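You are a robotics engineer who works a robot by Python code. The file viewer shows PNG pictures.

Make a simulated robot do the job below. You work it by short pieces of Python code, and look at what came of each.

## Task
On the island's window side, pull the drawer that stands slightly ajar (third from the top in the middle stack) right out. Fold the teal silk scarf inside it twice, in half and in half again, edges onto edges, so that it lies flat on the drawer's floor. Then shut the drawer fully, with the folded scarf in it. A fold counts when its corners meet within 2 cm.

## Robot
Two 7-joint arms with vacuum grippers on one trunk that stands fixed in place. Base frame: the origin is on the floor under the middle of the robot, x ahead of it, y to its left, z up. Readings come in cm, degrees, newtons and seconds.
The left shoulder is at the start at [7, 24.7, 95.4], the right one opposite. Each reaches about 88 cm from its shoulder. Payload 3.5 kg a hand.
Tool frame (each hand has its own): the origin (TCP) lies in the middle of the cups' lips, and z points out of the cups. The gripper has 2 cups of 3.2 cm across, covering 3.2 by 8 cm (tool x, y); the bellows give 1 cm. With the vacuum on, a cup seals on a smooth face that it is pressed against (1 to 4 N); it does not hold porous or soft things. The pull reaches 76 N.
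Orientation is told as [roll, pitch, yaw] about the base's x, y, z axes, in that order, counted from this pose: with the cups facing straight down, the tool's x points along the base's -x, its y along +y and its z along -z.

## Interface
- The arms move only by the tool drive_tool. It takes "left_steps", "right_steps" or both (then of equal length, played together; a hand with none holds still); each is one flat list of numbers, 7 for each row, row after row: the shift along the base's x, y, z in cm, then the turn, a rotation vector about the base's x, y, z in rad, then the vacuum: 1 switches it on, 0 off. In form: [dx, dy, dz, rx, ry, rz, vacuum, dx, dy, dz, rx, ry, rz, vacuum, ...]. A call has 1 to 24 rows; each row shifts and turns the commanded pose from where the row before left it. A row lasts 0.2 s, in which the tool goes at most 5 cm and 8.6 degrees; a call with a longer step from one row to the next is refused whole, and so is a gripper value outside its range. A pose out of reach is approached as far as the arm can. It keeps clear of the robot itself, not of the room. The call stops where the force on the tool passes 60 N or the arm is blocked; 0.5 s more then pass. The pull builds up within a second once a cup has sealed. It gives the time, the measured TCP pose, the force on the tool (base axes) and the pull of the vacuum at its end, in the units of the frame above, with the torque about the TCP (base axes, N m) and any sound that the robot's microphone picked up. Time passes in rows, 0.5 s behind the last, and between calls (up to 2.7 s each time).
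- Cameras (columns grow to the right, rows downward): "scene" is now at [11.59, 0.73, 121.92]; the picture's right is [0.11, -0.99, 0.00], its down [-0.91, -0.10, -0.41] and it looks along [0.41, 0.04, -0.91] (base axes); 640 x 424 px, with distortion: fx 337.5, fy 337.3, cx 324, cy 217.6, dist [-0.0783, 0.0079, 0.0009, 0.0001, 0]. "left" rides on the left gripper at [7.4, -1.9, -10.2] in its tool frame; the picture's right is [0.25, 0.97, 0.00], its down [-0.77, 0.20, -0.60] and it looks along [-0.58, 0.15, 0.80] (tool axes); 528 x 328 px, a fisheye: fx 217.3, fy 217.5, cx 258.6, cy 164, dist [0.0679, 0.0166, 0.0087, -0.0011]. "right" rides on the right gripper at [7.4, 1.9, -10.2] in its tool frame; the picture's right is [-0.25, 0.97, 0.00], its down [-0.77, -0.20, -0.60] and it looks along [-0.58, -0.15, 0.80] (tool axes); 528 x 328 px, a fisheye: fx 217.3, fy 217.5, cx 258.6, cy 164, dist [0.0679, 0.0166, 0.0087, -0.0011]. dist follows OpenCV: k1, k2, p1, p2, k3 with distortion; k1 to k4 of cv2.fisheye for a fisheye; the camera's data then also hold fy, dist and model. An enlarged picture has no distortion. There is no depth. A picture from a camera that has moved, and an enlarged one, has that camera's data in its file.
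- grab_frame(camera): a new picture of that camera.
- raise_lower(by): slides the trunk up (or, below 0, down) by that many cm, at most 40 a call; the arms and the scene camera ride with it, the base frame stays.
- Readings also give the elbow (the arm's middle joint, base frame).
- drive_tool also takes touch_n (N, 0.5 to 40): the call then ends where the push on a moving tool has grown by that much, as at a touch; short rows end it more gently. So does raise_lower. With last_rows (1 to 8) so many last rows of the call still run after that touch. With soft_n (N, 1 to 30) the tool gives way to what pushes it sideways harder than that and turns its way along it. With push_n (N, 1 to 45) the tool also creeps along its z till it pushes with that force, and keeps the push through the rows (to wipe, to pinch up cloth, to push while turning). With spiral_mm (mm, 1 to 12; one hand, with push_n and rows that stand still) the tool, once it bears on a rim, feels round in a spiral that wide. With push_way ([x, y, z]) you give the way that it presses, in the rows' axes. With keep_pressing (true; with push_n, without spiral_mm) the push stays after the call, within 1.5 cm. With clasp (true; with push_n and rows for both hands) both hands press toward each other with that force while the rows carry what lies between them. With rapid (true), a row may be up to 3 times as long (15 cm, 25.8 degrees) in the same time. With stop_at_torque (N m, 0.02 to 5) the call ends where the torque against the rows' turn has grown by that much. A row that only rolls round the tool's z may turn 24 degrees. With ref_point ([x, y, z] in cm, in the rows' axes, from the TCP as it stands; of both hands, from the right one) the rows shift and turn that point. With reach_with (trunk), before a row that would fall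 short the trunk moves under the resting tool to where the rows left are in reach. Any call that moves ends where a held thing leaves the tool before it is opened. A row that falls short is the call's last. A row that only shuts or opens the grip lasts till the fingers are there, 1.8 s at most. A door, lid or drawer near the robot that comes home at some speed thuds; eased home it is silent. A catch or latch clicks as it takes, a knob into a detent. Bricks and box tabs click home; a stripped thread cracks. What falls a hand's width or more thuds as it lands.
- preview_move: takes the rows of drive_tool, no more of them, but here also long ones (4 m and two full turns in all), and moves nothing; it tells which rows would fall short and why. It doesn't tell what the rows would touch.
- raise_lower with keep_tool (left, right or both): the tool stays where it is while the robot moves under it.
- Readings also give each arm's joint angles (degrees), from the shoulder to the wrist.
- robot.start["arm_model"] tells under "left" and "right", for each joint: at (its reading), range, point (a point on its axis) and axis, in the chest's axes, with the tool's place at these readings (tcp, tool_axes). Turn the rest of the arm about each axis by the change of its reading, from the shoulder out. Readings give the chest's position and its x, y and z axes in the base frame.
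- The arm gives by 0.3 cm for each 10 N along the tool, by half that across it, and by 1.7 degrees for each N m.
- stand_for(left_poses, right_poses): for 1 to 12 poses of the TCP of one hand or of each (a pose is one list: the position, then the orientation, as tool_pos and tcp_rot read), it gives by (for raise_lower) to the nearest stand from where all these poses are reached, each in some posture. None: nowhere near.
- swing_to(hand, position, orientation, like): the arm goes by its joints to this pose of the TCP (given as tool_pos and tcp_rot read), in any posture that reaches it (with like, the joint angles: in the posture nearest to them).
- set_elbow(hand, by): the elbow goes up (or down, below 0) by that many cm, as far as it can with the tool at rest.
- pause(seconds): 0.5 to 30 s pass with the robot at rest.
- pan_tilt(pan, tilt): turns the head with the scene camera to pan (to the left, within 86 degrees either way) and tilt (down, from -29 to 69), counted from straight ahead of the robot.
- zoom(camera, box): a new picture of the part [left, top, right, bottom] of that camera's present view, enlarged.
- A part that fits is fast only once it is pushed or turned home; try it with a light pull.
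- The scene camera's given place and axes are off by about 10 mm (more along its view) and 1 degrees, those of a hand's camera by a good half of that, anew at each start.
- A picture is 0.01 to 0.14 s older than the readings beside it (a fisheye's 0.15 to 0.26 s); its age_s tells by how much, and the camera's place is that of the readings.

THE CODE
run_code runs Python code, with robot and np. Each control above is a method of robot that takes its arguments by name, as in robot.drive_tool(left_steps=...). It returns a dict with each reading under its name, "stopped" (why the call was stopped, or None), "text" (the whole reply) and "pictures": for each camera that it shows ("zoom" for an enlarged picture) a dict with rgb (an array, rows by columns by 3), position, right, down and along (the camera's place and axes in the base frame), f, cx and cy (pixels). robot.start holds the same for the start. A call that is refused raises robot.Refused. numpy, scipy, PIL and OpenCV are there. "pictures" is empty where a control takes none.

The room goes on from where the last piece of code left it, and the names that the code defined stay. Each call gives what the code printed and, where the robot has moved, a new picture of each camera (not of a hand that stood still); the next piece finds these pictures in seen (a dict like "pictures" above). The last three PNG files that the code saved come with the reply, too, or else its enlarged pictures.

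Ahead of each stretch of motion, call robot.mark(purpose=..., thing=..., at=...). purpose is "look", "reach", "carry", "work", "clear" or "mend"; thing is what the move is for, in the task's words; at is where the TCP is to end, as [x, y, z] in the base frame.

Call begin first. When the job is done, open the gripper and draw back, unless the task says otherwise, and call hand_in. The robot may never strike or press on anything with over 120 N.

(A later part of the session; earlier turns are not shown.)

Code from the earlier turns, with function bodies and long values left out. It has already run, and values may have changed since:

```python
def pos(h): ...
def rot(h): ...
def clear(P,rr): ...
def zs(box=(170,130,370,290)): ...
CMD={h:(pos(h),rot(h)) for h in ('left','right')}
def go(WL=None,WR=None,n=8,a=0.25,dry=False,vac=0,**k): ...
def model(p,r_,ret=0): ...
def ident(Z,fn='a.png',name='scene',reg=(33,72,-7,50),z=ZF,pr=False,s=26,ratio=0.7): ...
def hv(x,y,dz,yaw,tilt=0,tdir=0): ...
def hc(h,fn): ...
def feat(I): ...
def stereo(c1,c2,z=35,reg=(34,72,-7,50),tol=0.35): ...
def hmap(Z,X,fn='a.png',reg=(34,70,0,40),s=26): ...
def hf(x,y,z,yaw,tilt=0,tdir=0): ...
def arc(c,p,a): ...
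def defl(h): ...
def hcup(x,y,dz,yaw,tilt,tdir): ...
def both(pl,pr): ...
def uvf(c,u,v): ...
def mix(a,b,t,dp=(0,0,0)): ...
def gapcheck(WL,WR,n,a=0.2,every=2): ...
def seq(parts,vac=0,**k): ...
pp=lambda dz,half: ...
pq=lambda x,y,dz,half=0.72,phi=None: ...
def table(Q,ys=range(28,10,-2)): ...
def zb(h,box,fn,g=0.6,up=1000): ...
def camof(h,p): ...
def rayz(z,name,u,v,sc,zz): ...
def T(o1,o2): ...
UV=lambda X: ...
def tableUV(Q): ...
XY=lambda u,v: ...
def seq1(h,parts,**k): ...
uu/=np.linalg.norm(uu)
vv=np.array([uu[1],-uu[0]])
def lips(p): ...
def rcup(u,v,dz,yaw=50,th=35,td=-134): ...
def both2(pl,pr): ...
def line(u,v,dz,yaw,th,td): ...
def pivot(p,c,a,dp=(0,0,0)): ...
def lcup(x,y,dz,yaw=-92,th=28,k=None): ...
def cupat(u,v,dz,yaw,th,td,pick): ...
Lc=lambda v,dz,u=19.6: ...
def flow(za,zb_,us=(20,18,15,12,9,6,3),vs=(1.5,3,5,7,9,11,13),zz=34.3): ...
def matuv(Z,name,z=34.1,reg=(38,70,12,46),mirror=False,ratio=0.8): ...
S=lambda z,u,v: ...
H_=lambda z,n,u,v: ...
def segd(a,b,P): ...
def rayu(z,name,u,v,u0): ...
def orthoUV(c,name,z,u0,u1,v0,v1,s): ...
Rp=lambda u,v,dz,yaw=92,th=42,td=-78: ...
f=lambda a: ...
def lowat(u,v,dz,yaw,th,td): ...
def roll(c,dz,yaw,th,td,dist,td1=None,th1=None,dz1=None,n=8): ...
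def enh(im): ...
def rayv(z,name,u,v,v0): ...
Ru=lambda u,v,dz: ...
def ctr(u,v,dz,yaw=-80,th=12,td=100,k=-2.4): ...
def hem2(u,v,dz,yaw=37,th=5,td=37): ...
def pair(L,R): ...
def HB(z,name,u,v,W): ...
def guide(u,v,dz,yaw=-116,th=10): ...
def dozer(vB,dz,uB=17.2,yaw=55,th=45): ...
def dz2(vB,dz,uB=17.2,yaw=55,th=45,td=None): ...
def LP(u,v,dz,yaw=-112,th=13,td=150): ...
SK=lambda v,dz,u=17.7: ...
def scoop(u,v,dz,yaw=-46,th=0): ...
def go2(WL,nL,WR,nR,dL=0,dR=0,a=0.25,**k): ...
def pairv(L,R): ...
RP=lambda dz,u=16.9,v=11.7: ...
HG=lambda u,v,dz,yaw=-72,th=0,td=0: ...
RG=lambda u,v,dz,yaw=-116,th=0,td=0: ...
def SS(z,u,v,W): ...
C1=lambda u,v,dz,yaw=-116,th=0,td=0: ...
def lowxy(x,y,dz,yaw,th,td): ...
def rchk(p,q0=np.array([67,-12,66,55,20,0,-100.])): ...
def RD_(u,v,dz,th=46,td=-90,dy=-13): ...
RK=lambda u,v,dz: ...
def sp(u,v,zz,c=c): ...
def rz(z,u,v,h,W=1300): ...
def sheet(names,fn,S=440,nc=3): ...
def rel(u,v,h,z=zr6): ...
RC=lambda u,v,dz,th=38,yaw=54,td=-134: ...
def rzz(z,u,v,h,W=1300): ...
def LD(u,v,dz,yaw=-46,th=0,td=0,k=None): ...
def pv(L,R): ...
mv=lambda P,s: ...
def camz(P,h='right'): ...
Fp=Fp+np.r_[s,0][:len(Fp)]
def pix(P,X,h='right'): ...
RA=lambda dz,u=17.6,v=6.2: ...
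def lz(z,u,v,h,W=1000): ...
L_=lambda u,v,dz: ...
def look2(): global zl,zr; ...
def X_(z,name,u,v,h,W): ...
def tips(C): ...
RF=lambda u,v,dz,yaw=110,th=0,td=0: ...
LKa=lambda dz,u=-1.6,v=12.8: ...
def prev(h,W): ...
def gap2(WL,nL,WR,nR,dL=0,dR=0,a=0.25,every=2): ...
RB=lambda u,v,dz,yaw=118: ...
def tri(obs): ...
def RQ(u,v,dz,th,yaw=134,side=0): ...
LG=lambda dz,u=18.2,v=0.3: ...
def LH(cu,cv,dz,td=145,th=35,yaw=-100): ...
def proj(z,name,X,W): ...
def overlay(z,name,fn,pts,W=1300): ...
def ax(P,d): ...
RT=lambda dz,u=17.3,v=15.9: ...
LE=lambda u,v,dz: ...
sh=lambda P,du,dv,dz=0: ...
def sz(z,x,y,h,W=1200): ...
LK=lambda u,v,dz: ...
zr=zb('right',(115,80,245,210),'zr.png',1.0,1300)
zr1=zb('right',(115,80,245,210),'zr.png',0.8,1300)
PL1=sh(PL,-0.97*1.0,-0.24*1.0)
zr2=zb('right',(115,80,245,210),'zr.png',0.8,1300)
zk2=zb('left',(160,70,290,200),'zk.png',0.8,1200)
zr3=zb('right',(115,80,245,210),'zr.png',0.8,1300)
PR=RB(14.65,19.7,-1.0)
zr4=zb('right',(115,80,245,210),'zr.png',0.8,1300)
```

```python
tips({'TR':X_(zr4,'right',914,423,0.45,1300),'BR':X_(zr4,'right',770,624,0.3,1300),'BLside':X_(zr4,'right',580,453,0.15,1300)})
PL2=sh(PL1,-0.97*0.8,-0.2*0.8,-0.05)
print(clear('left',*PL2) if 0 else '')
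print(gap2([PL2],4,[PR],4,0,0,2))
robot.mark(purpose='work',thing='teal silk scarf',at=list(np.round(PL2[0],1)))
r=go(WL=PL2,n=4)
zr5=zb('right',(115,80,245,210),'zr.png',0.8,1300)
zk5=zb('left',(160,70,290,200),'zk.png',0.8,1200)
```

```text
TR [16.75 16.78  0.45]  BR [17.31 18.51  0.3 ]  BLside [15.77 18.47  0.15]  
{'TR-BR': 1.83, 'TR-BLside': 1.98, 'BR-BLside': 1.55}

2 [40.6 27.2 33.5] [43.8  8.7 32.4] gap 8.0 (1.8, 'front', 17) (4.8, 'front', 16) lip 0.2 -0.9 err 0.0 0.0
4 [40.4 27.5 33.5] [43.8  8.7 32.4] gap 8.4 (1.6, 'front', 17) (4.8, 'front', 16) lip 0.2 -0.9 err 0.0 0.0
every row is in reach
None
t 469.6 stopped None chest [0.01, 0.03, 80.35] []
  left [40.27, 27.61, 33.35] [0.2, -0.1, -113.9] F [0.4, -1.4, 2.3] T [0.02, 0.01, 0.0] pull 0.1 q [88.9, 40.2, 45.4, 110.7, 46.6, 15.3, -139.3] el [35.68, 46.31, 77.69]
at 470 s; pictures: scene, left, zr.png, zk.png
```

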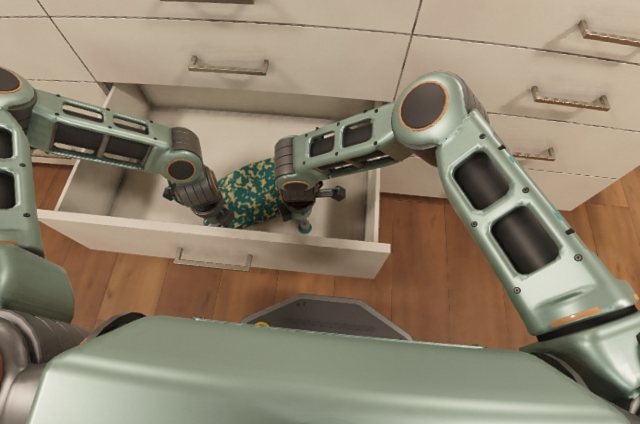

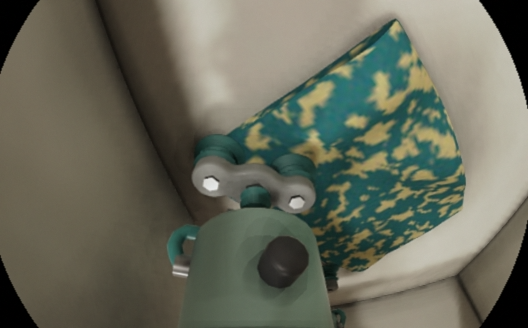

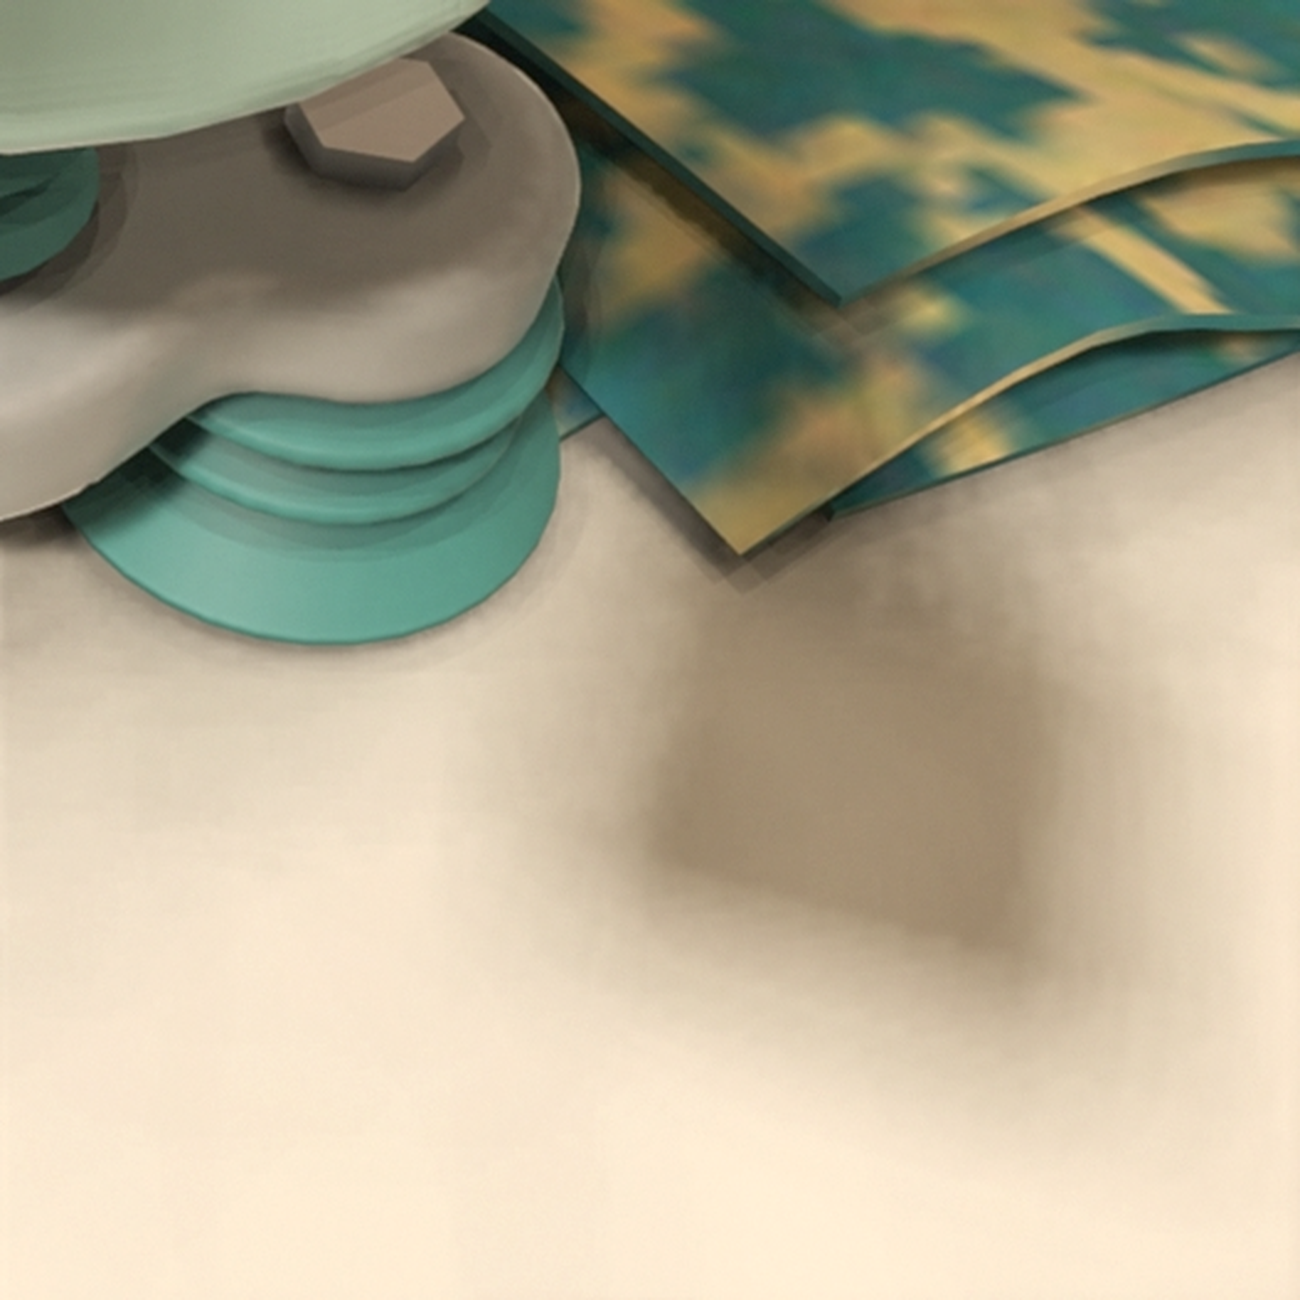

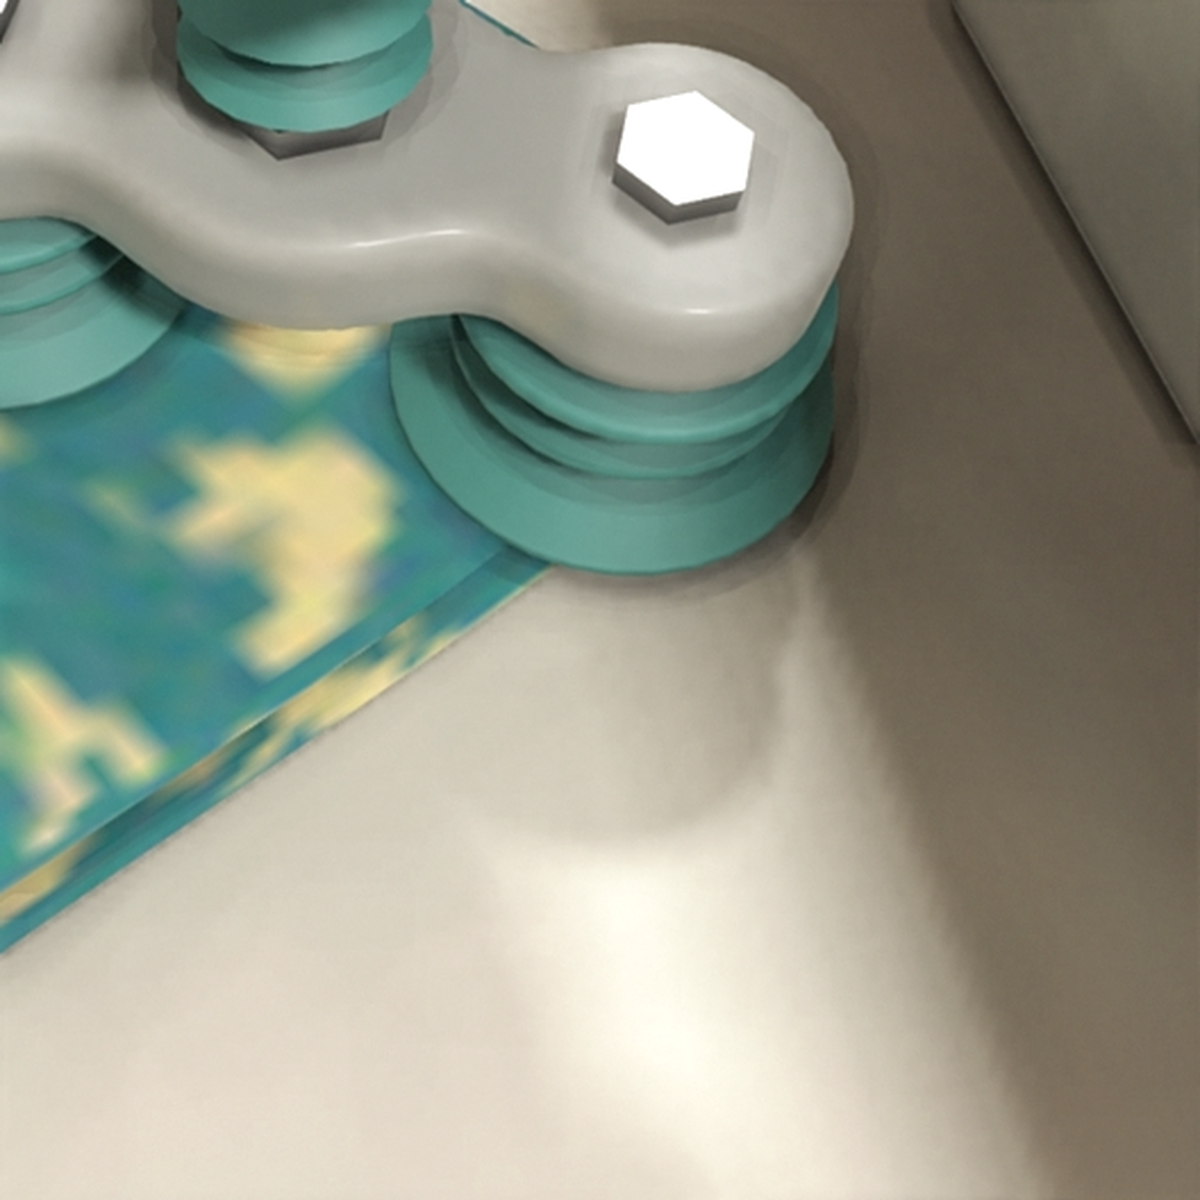

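```python
C={'TR':X_(zr5,'right',842,303,0.6,1300),'BR':X_(zr5,'right',741,556,0.35,1300),'TL':X_(zr5,'right',831,519,0.05,1300),'BLside':X_(zr5,'right',580,428,0.15,1300)}
tips(C)
for px in [(1000,465),(1290,355)]: print('TL side',np.round(UV(X_(zr5,'right',*px,0.05,1300)),2))
zw=zb('right',(40,90,220,270),'zw.png',0.8,1300)
z0=zs((190,120,330,235))
zl=zb('left',(190,0,490,300),'zl.png',0.8,1200)
```

```text
TR [15.88 16.53  0.6 ]  BR [16.89 18.33  0.35]  TL [16.88 17.4   0.05]  BLside [15.61 18.32  0.15]  
{'TR-BR': 2.08, 'TR-TL': 1.43, 'TR-BLside': 1.86, 'BR-TL': 0.98, 'BR-BLside': 1.3, 'TL-BLside': 1.57}
TL side [17.1 16.2  0. ]
TL side [17.5 13.8  0. ]
at 470 s; pictures: zw.png, zl.png
```

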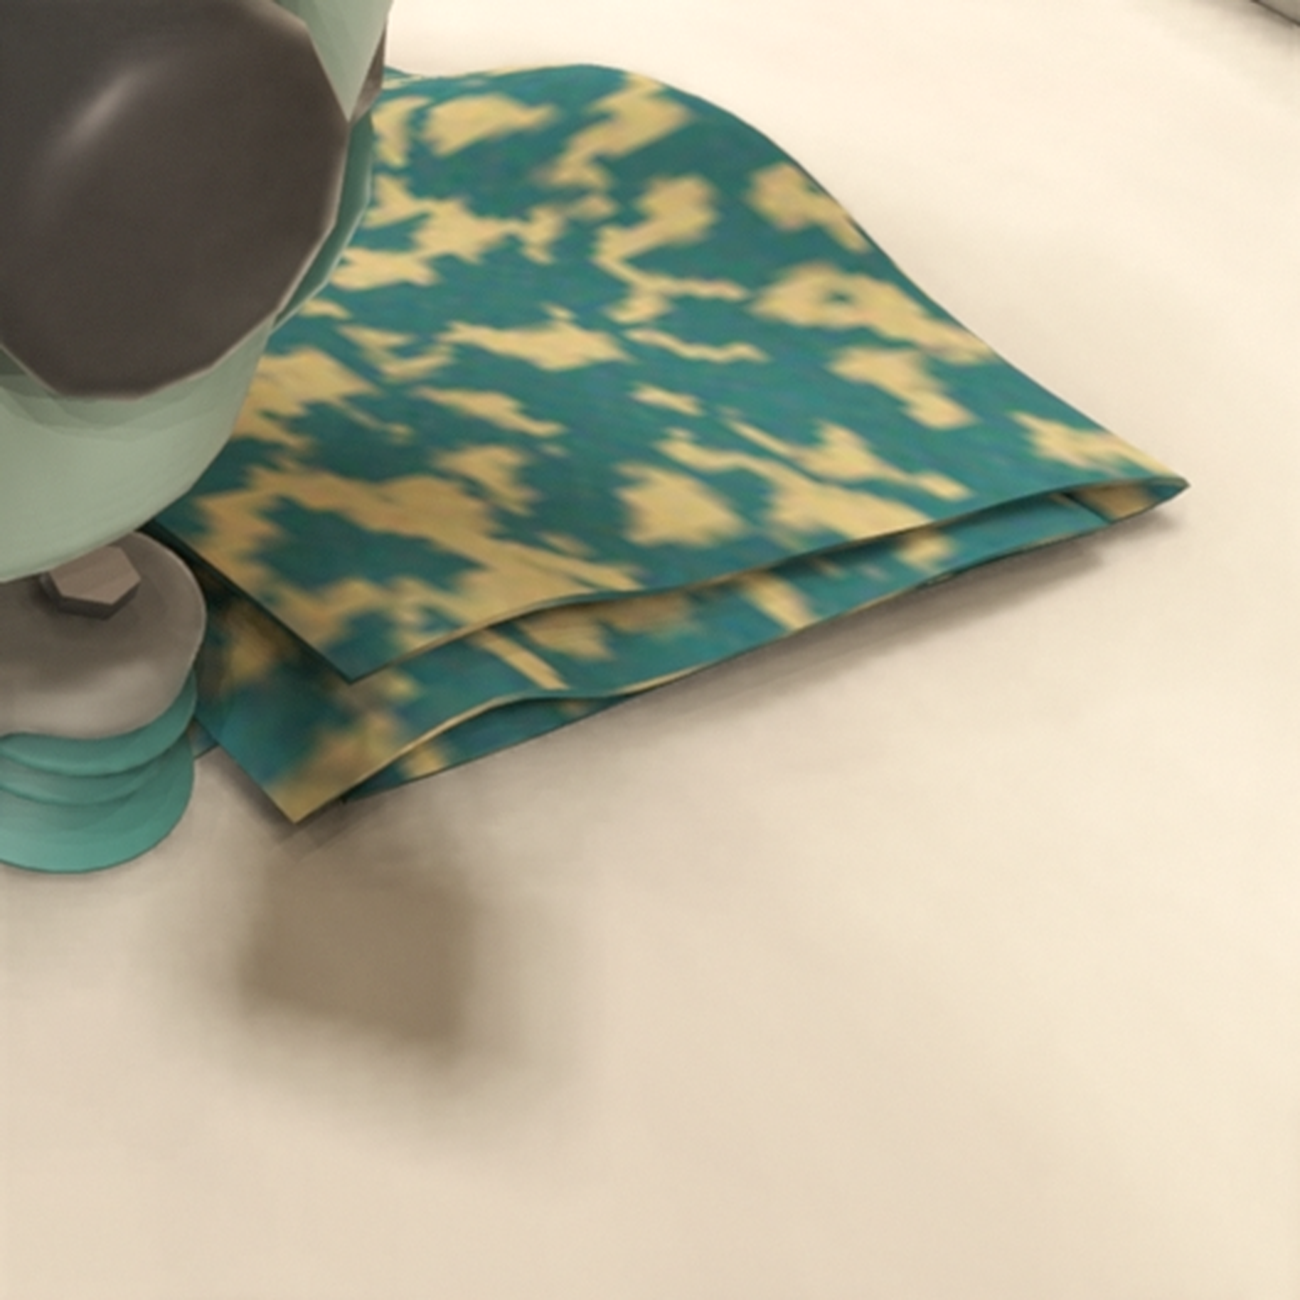

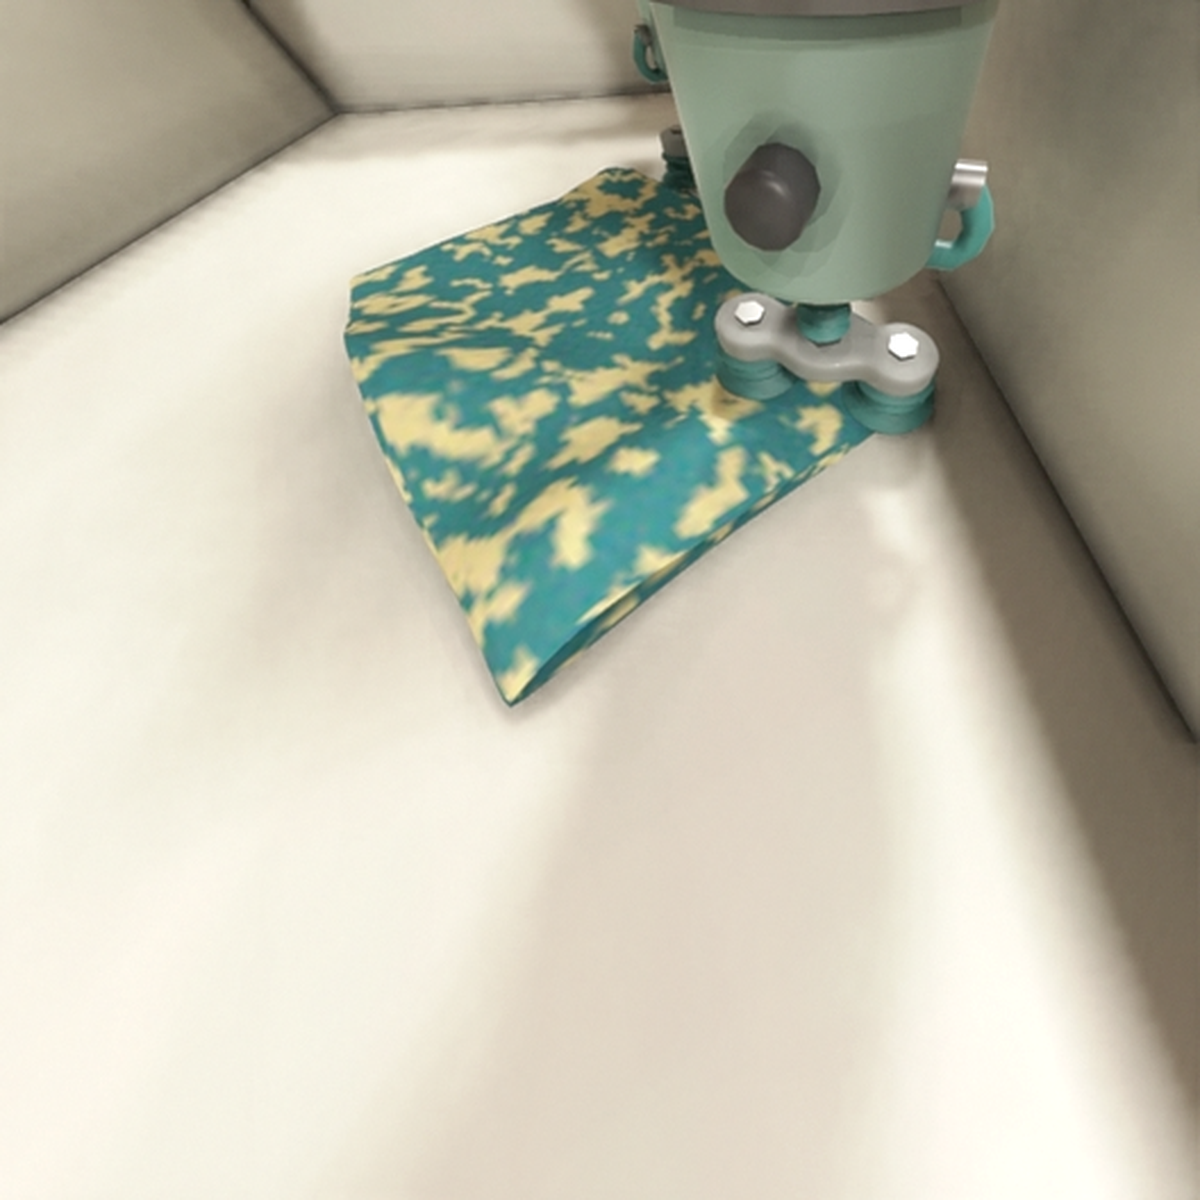

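```python
ha=np.array([0.98,0.2]); ha/=np.linalg.norm(ha); hs=np.array([-ha[1],ha[0]])
AS=lambda a,s: tuple(a*ha+s*hs)
def as_(X): w=np.array([(X[:2]-Fp[:2])@uu,(X[:2]-Fp[:2])@vv]); return np.round([w@ha,w@hs,X[2]-33.3],2)
da=ha[0]*uu+ha[1]*vv; ds=hs[0]*uu+hs[1]*vv
print(np.degrees(np.arctan2(da[1],da[0])),np.degrees(np.arctan2(ds[1],ds[0])))
for k,X in C.items(): print(k,as_(X))
for a in (13,14.5):
  for yaw in (-150,-130,-110,-90,-70):
    for th,td in ((20,125),(28,125),(28,145),(35,125),(35,145)):
        P=lowat(*AS(a,12.6),0.4,yaw,th,td); g=pv(P,CMD['right']); L=sorted(lips(P),key=lambda q:q[2])
        if g[0]>1.5 and g[4]<0.2: print(a,yaw,th,td,'gap %.1f'%g[0],g[1],g[2],'cam %.1f'%camz(P,'left'),'other',as_(L[1]),np.round(g[6]))
```

```text
-57.66553189390403 -147.66553189390405
TR [18.87 13.02  0.6 ]
BR [20.21 14.58  0.35]
TL [20.01 13.67  0.05]
BLside [18.95 14.83  0.15]
13 -90 28 125 gap 1.5 (11, 6) (5.4, 'front', 17) cam 8.0 other [15.25  8.56  1.79] [  80.   40.   58.  105.   25.   17. -127.]
13 -90 35 125 gap 2.1 (11, 6) (4.0, 'front', 16) cam 6.8 other [15.07  8.57  2.08] [  78.   44.   57.  106.   15.   17. -134.]
13 -70 20 125 gap 2.6 (11, 6) (6.3, 'front', 9) cam 8.8 other [13.95  7.91  0.92] [  80.   36.   61.  102.   36.   16. -103.]
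13 -70 28 125 gap 3.0 (11, 6) (5.3, 'front', 17) cam 7.4 other [13.88  7.92  1.08] [  78.   42.   61.  104.   26.   17. -110.]
13 -70 28 145 gap 2.0 (11, 6) (3.3, 'front', 17) cam 8.0 other [13.73  8.03  1.79] [  78.   40.   60.  108.   27.   31. -108.]
13 -70 35 125 gap 3.5 (11, 6) (3.8, 'front', 15) cam 6.1 other [13.8   7.92  1.21] [  75.   45.   60.  105.   16.   17. -116.]
13 -70 35 145 gap 2.2 (11, 6) (1.6, 'front', 16) cam 6.8 other [13.57  8.1   2.08] [  76.   44.   58.  110.   15.   34. -117.]
14.5 -70 20 125 gap 2.2 (12, 11) (7.1, 'front', 9) cam 8.8 other [15.45  7.91  0.92] [  80.   34.   62.  100.   37.   16. -102.]
14.5 -70 28 125 gap 2.4 (11, 6) (6.1, 'front', 17) cam 7.4 other [15.38  7.92  1.08] [  77.   39.   62.  103.   27.   17. -108.]
14.5 -70 35 125 gap 2.6 (1, 1) (4.6, 'front', 15) cam 6.1 other [15.3   7.92  1.21] [  75.   43.   61.  104.   17.   17. -115.]
at 470 s; pictures: none, as the robot has not moved
```

```python
for px in [(490,10),(660,160)]: print('TR hem',as_(X_(zr5,'right',*px,0.6,1300)))
LT=lambda a,s,dz: lowat(*AS(a,s),dz,-70,28,131)
P=LT(14.0,11.6,0.35); print([as_(l) for l in lips(P)])
up=(PL2[0]+np.array([0.3,-0.3,2.0]),PL2[1])
mid=lowat(*AS(7,11.0),2.6,-90,15,131)
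W=[up,mid,ax(P,1.6),P]
gap2(W,14,[PR],14,0,0,2)
print(pv(LT(14.4,12.9,0.35),CMD['right'])[:3])
```

```text
TR hem [15.6  13.68  0.6 ]
TR hem [17.36 13.39  0.6 ]
[array([14.83,  6.94,  1.26]), array([14.  , 11.6 ,  0.45])]
2 [40.6 27.4 34.9] [43.8  8.7 32.4] gap 8.4 (2.0, 'front', 17) (4.8, 'front', 16) lip 1.6 -0.9 err 0.0 0.0
4 [41.6 26.5 36. ] [43.8  8.7 32.4] gap 7.7 (3.2, 'front', 17) (4.8, 'front', 16) lip 2.6 -0.9 err 0.0 0.0
6 [45.2 23.7 36.7] [43.8  8.7 32.4] gap 5.9 (5.3, 'front', 17) (4.8, 'front', 16) lip 2.9 -0.9 err 0.0 0.0
8 [48.4 20.  36.8] [43.8  8.7 32.4] gap 4.5 (6.2, 'front', 17) (4.8, 'front', 16) lip 2.6 -0.9 err 0.0 0.0
10 [49.6 17.6 36.6] [43.8  8.7 32.4] gap 3.7 (5.4, 'front', 17) (4.8, 'front', 16) lip 2.2 -0.9 err 0.0 0.0
12 [50.4 16.2 36.1] [43.8  8.7 32.4] gap 3.2 (5.7, 'front', 17) (4.8, 'front', 16) lip 1.7 -0.9 err 0.0 0.0
14 [50.7 15.8 34.9] [43.8  8.7 32.4] gap 3.2 (6.0, 'front', 17) (4.8, 'front', 16) lip 0.5 -0.9 err 0.0 0.0
every row is in reach
(np.float64(1.85395778088641), (11, 6), (5.1, 'front', 17))
at 470 s; pictures: scene
```

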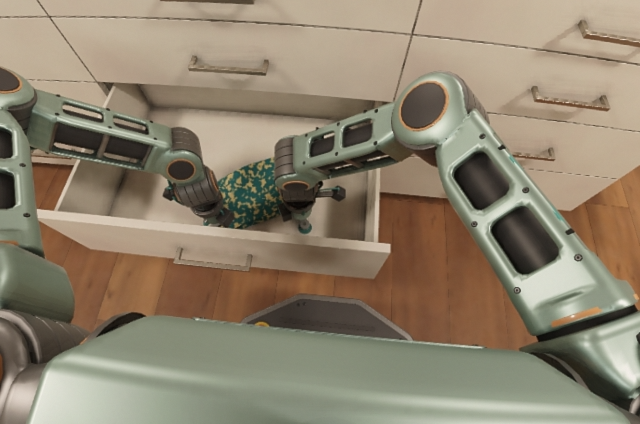

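```python
LT=lambda a,s,dz: lowat(*AS(a,s),dz,-68,28,137)
P=LT(13.3,11.3,0.35); print([as_(l) for l in lips(P)]); print(pv(LT(13.6,12.5,0.35),CMD['right'])[:3])
W=[up,mid,ax(P,1.2)]
robot.mark(purpose='reach',thing='teal silk scarf',at=list(np.round(P[0],1)))
r=go(WL=W,n=12)
zr6=zb('right',(115,80,245,210),'zr.png',0.8,1300)
zw=zb('right',(40,90,220,270),'zw.png',0.8,1300)
zl=zb('left',(150,50,370,270),'zl.png',0.8,1200)
```

```text
[array([13.93,  6.64,  1.4 ]), array([13.3 , 11.3 ,  0.45])]
(np.float64(2.3976571803566094), (11, 6), (4.4, 'front', 17))
t 472.6 stopped None chest [0.01, 0.12, 80.17] []
  left [50.14, 17.07, 35.99] [12.8, -25.1, -70.9] F [-0.1, -0.2, 0.1] T [-0.01, -0.03, 0.01] pull 0.1 q [79.5, 42.6, 60.6, 107.0, 27.4, 24.0, -107.4] el [34.31, 46.73, 73.51]
at 473 s; pictures: scene, left, zr.png, zw.png, zl.png
```

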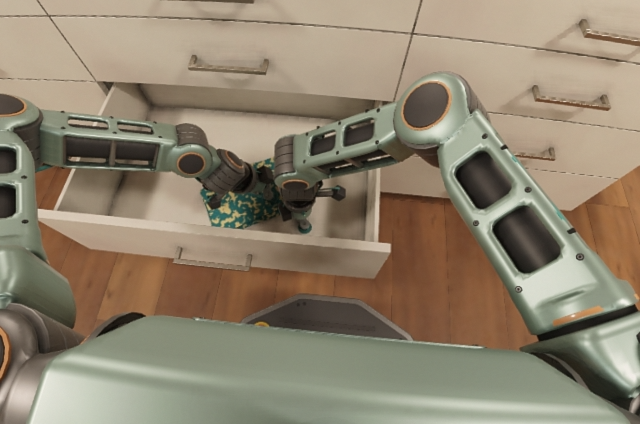

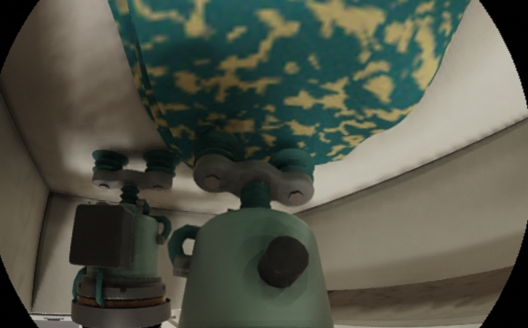

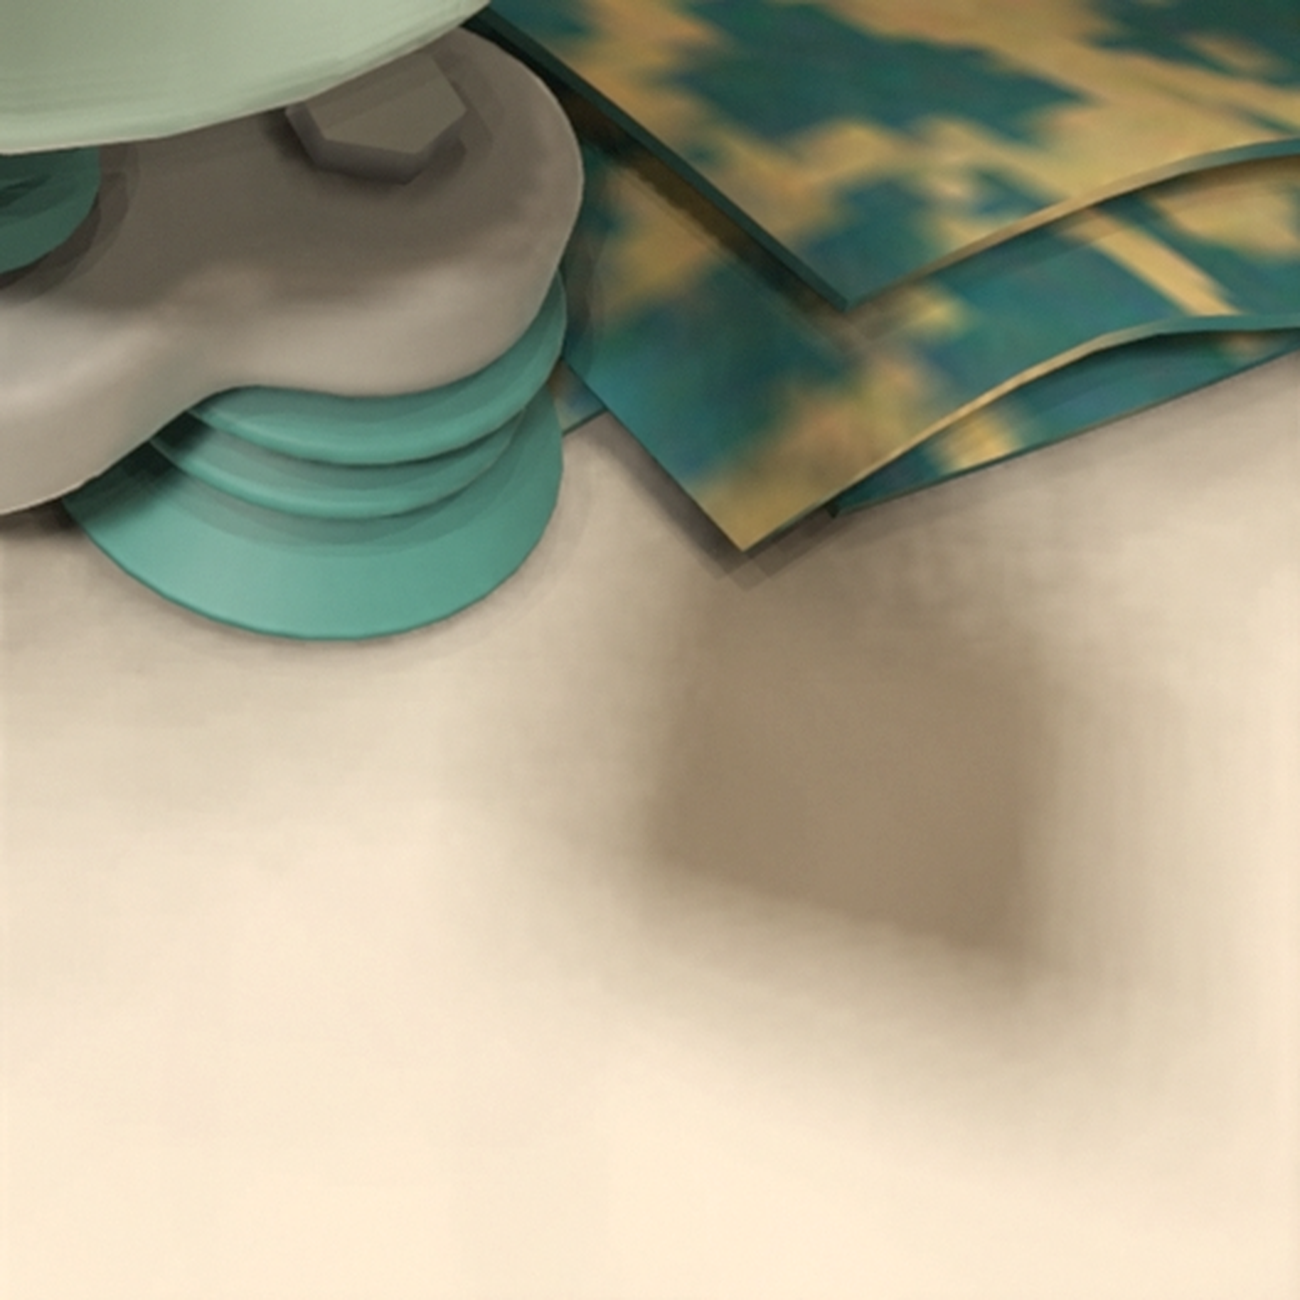

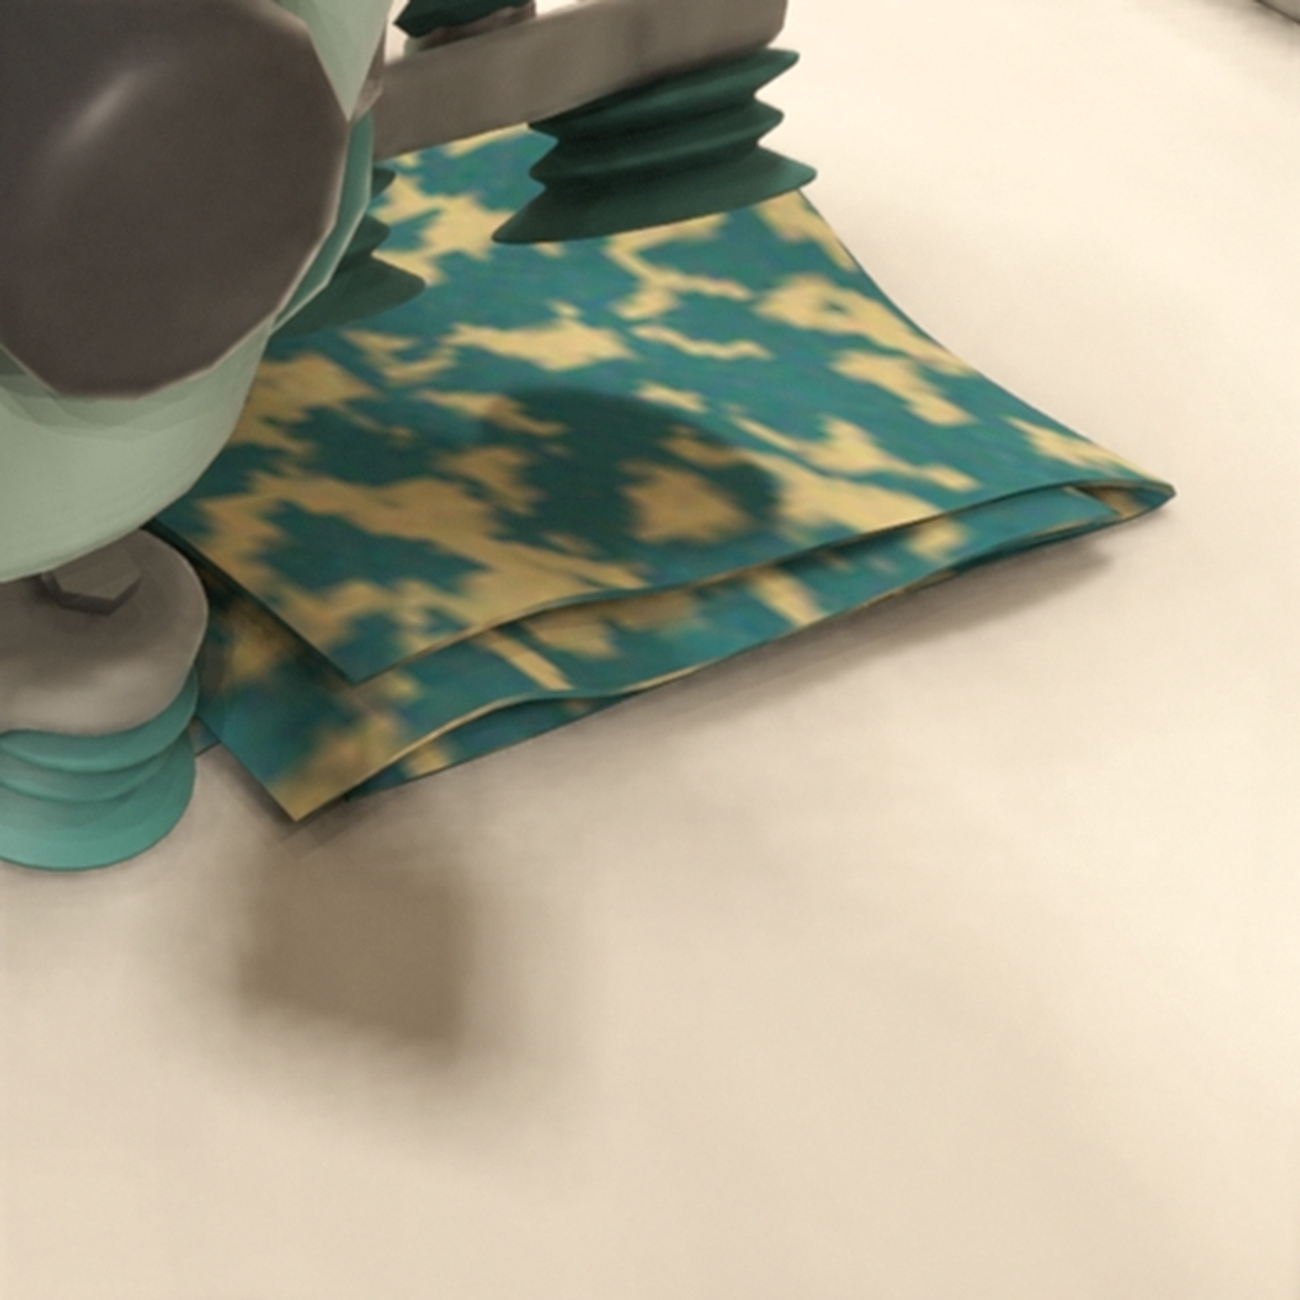

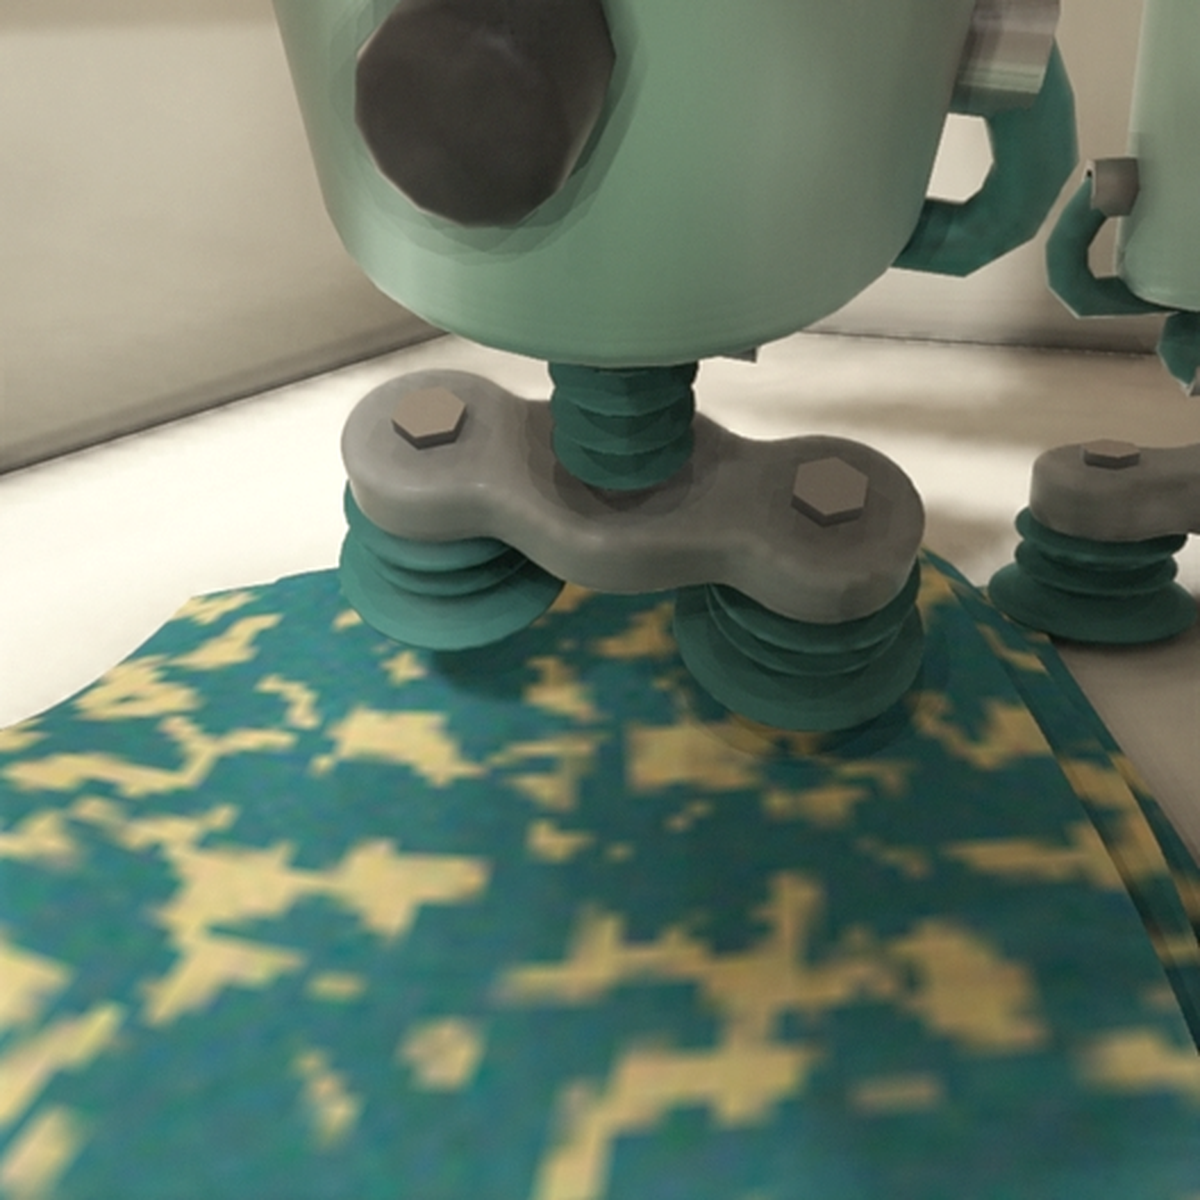

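```python
P=LT(13.3,11.3,0.33); P1=LT(13.65,12.1,0.33)
robot.mark(purpose='work',thing='teal silk scarf',at=list(np.round(P1[0],1)))
r=go(WL=P,n=3)
zr7=zb('right',(115,80,245,210),'zr0.png',0.8,1300)
r=go(WL=P1,n=5)
zr8=zb('right',(115,80,245,210),'zr.png',0.8,1300)
zw=zb('right',(40,90,220,270),'zw.png',0.8,1300)
zl=zb('left',(150,50,370,270),'zl.png',0.8,1200)
print([as_(l) for l in lips((pos('left'),rot('left')))])
```

```text
t 473.4 stopped None chest [0.02, 0.12, 80.18] []
  left [50.43, 16.75, 34.89] [12.7, -25.1, -70.9] F [0.5, 1.4, 0.1] T [0.02, 0.01, -0.02] pull 0.0 q [78.3, 41.1, 60.3, 104.9, 26.2, 23.8, -108.0] el [34.76, 46.28, 73.08]
t 474.8 stopped None chest [0.02, 0.12, 80.18] []
  left [49.9, 16.11, 34.85] [12.7, -25.1, -70.9] F [-0.3, 0.1, 0.3] T [0.01, 0.02, -0.03] pull 0.1 q [78.2, 40.6, 60.1, 105.8, 26.2, 25.0, -107.2] el [34.54, 46.0, 72.94]
[array([14.07,  7.66,  1.28]), array([13.43, 12.33,  0.32])]
at 475 s; pictures: scene, left, zr.png, zw.png, zl.png
```

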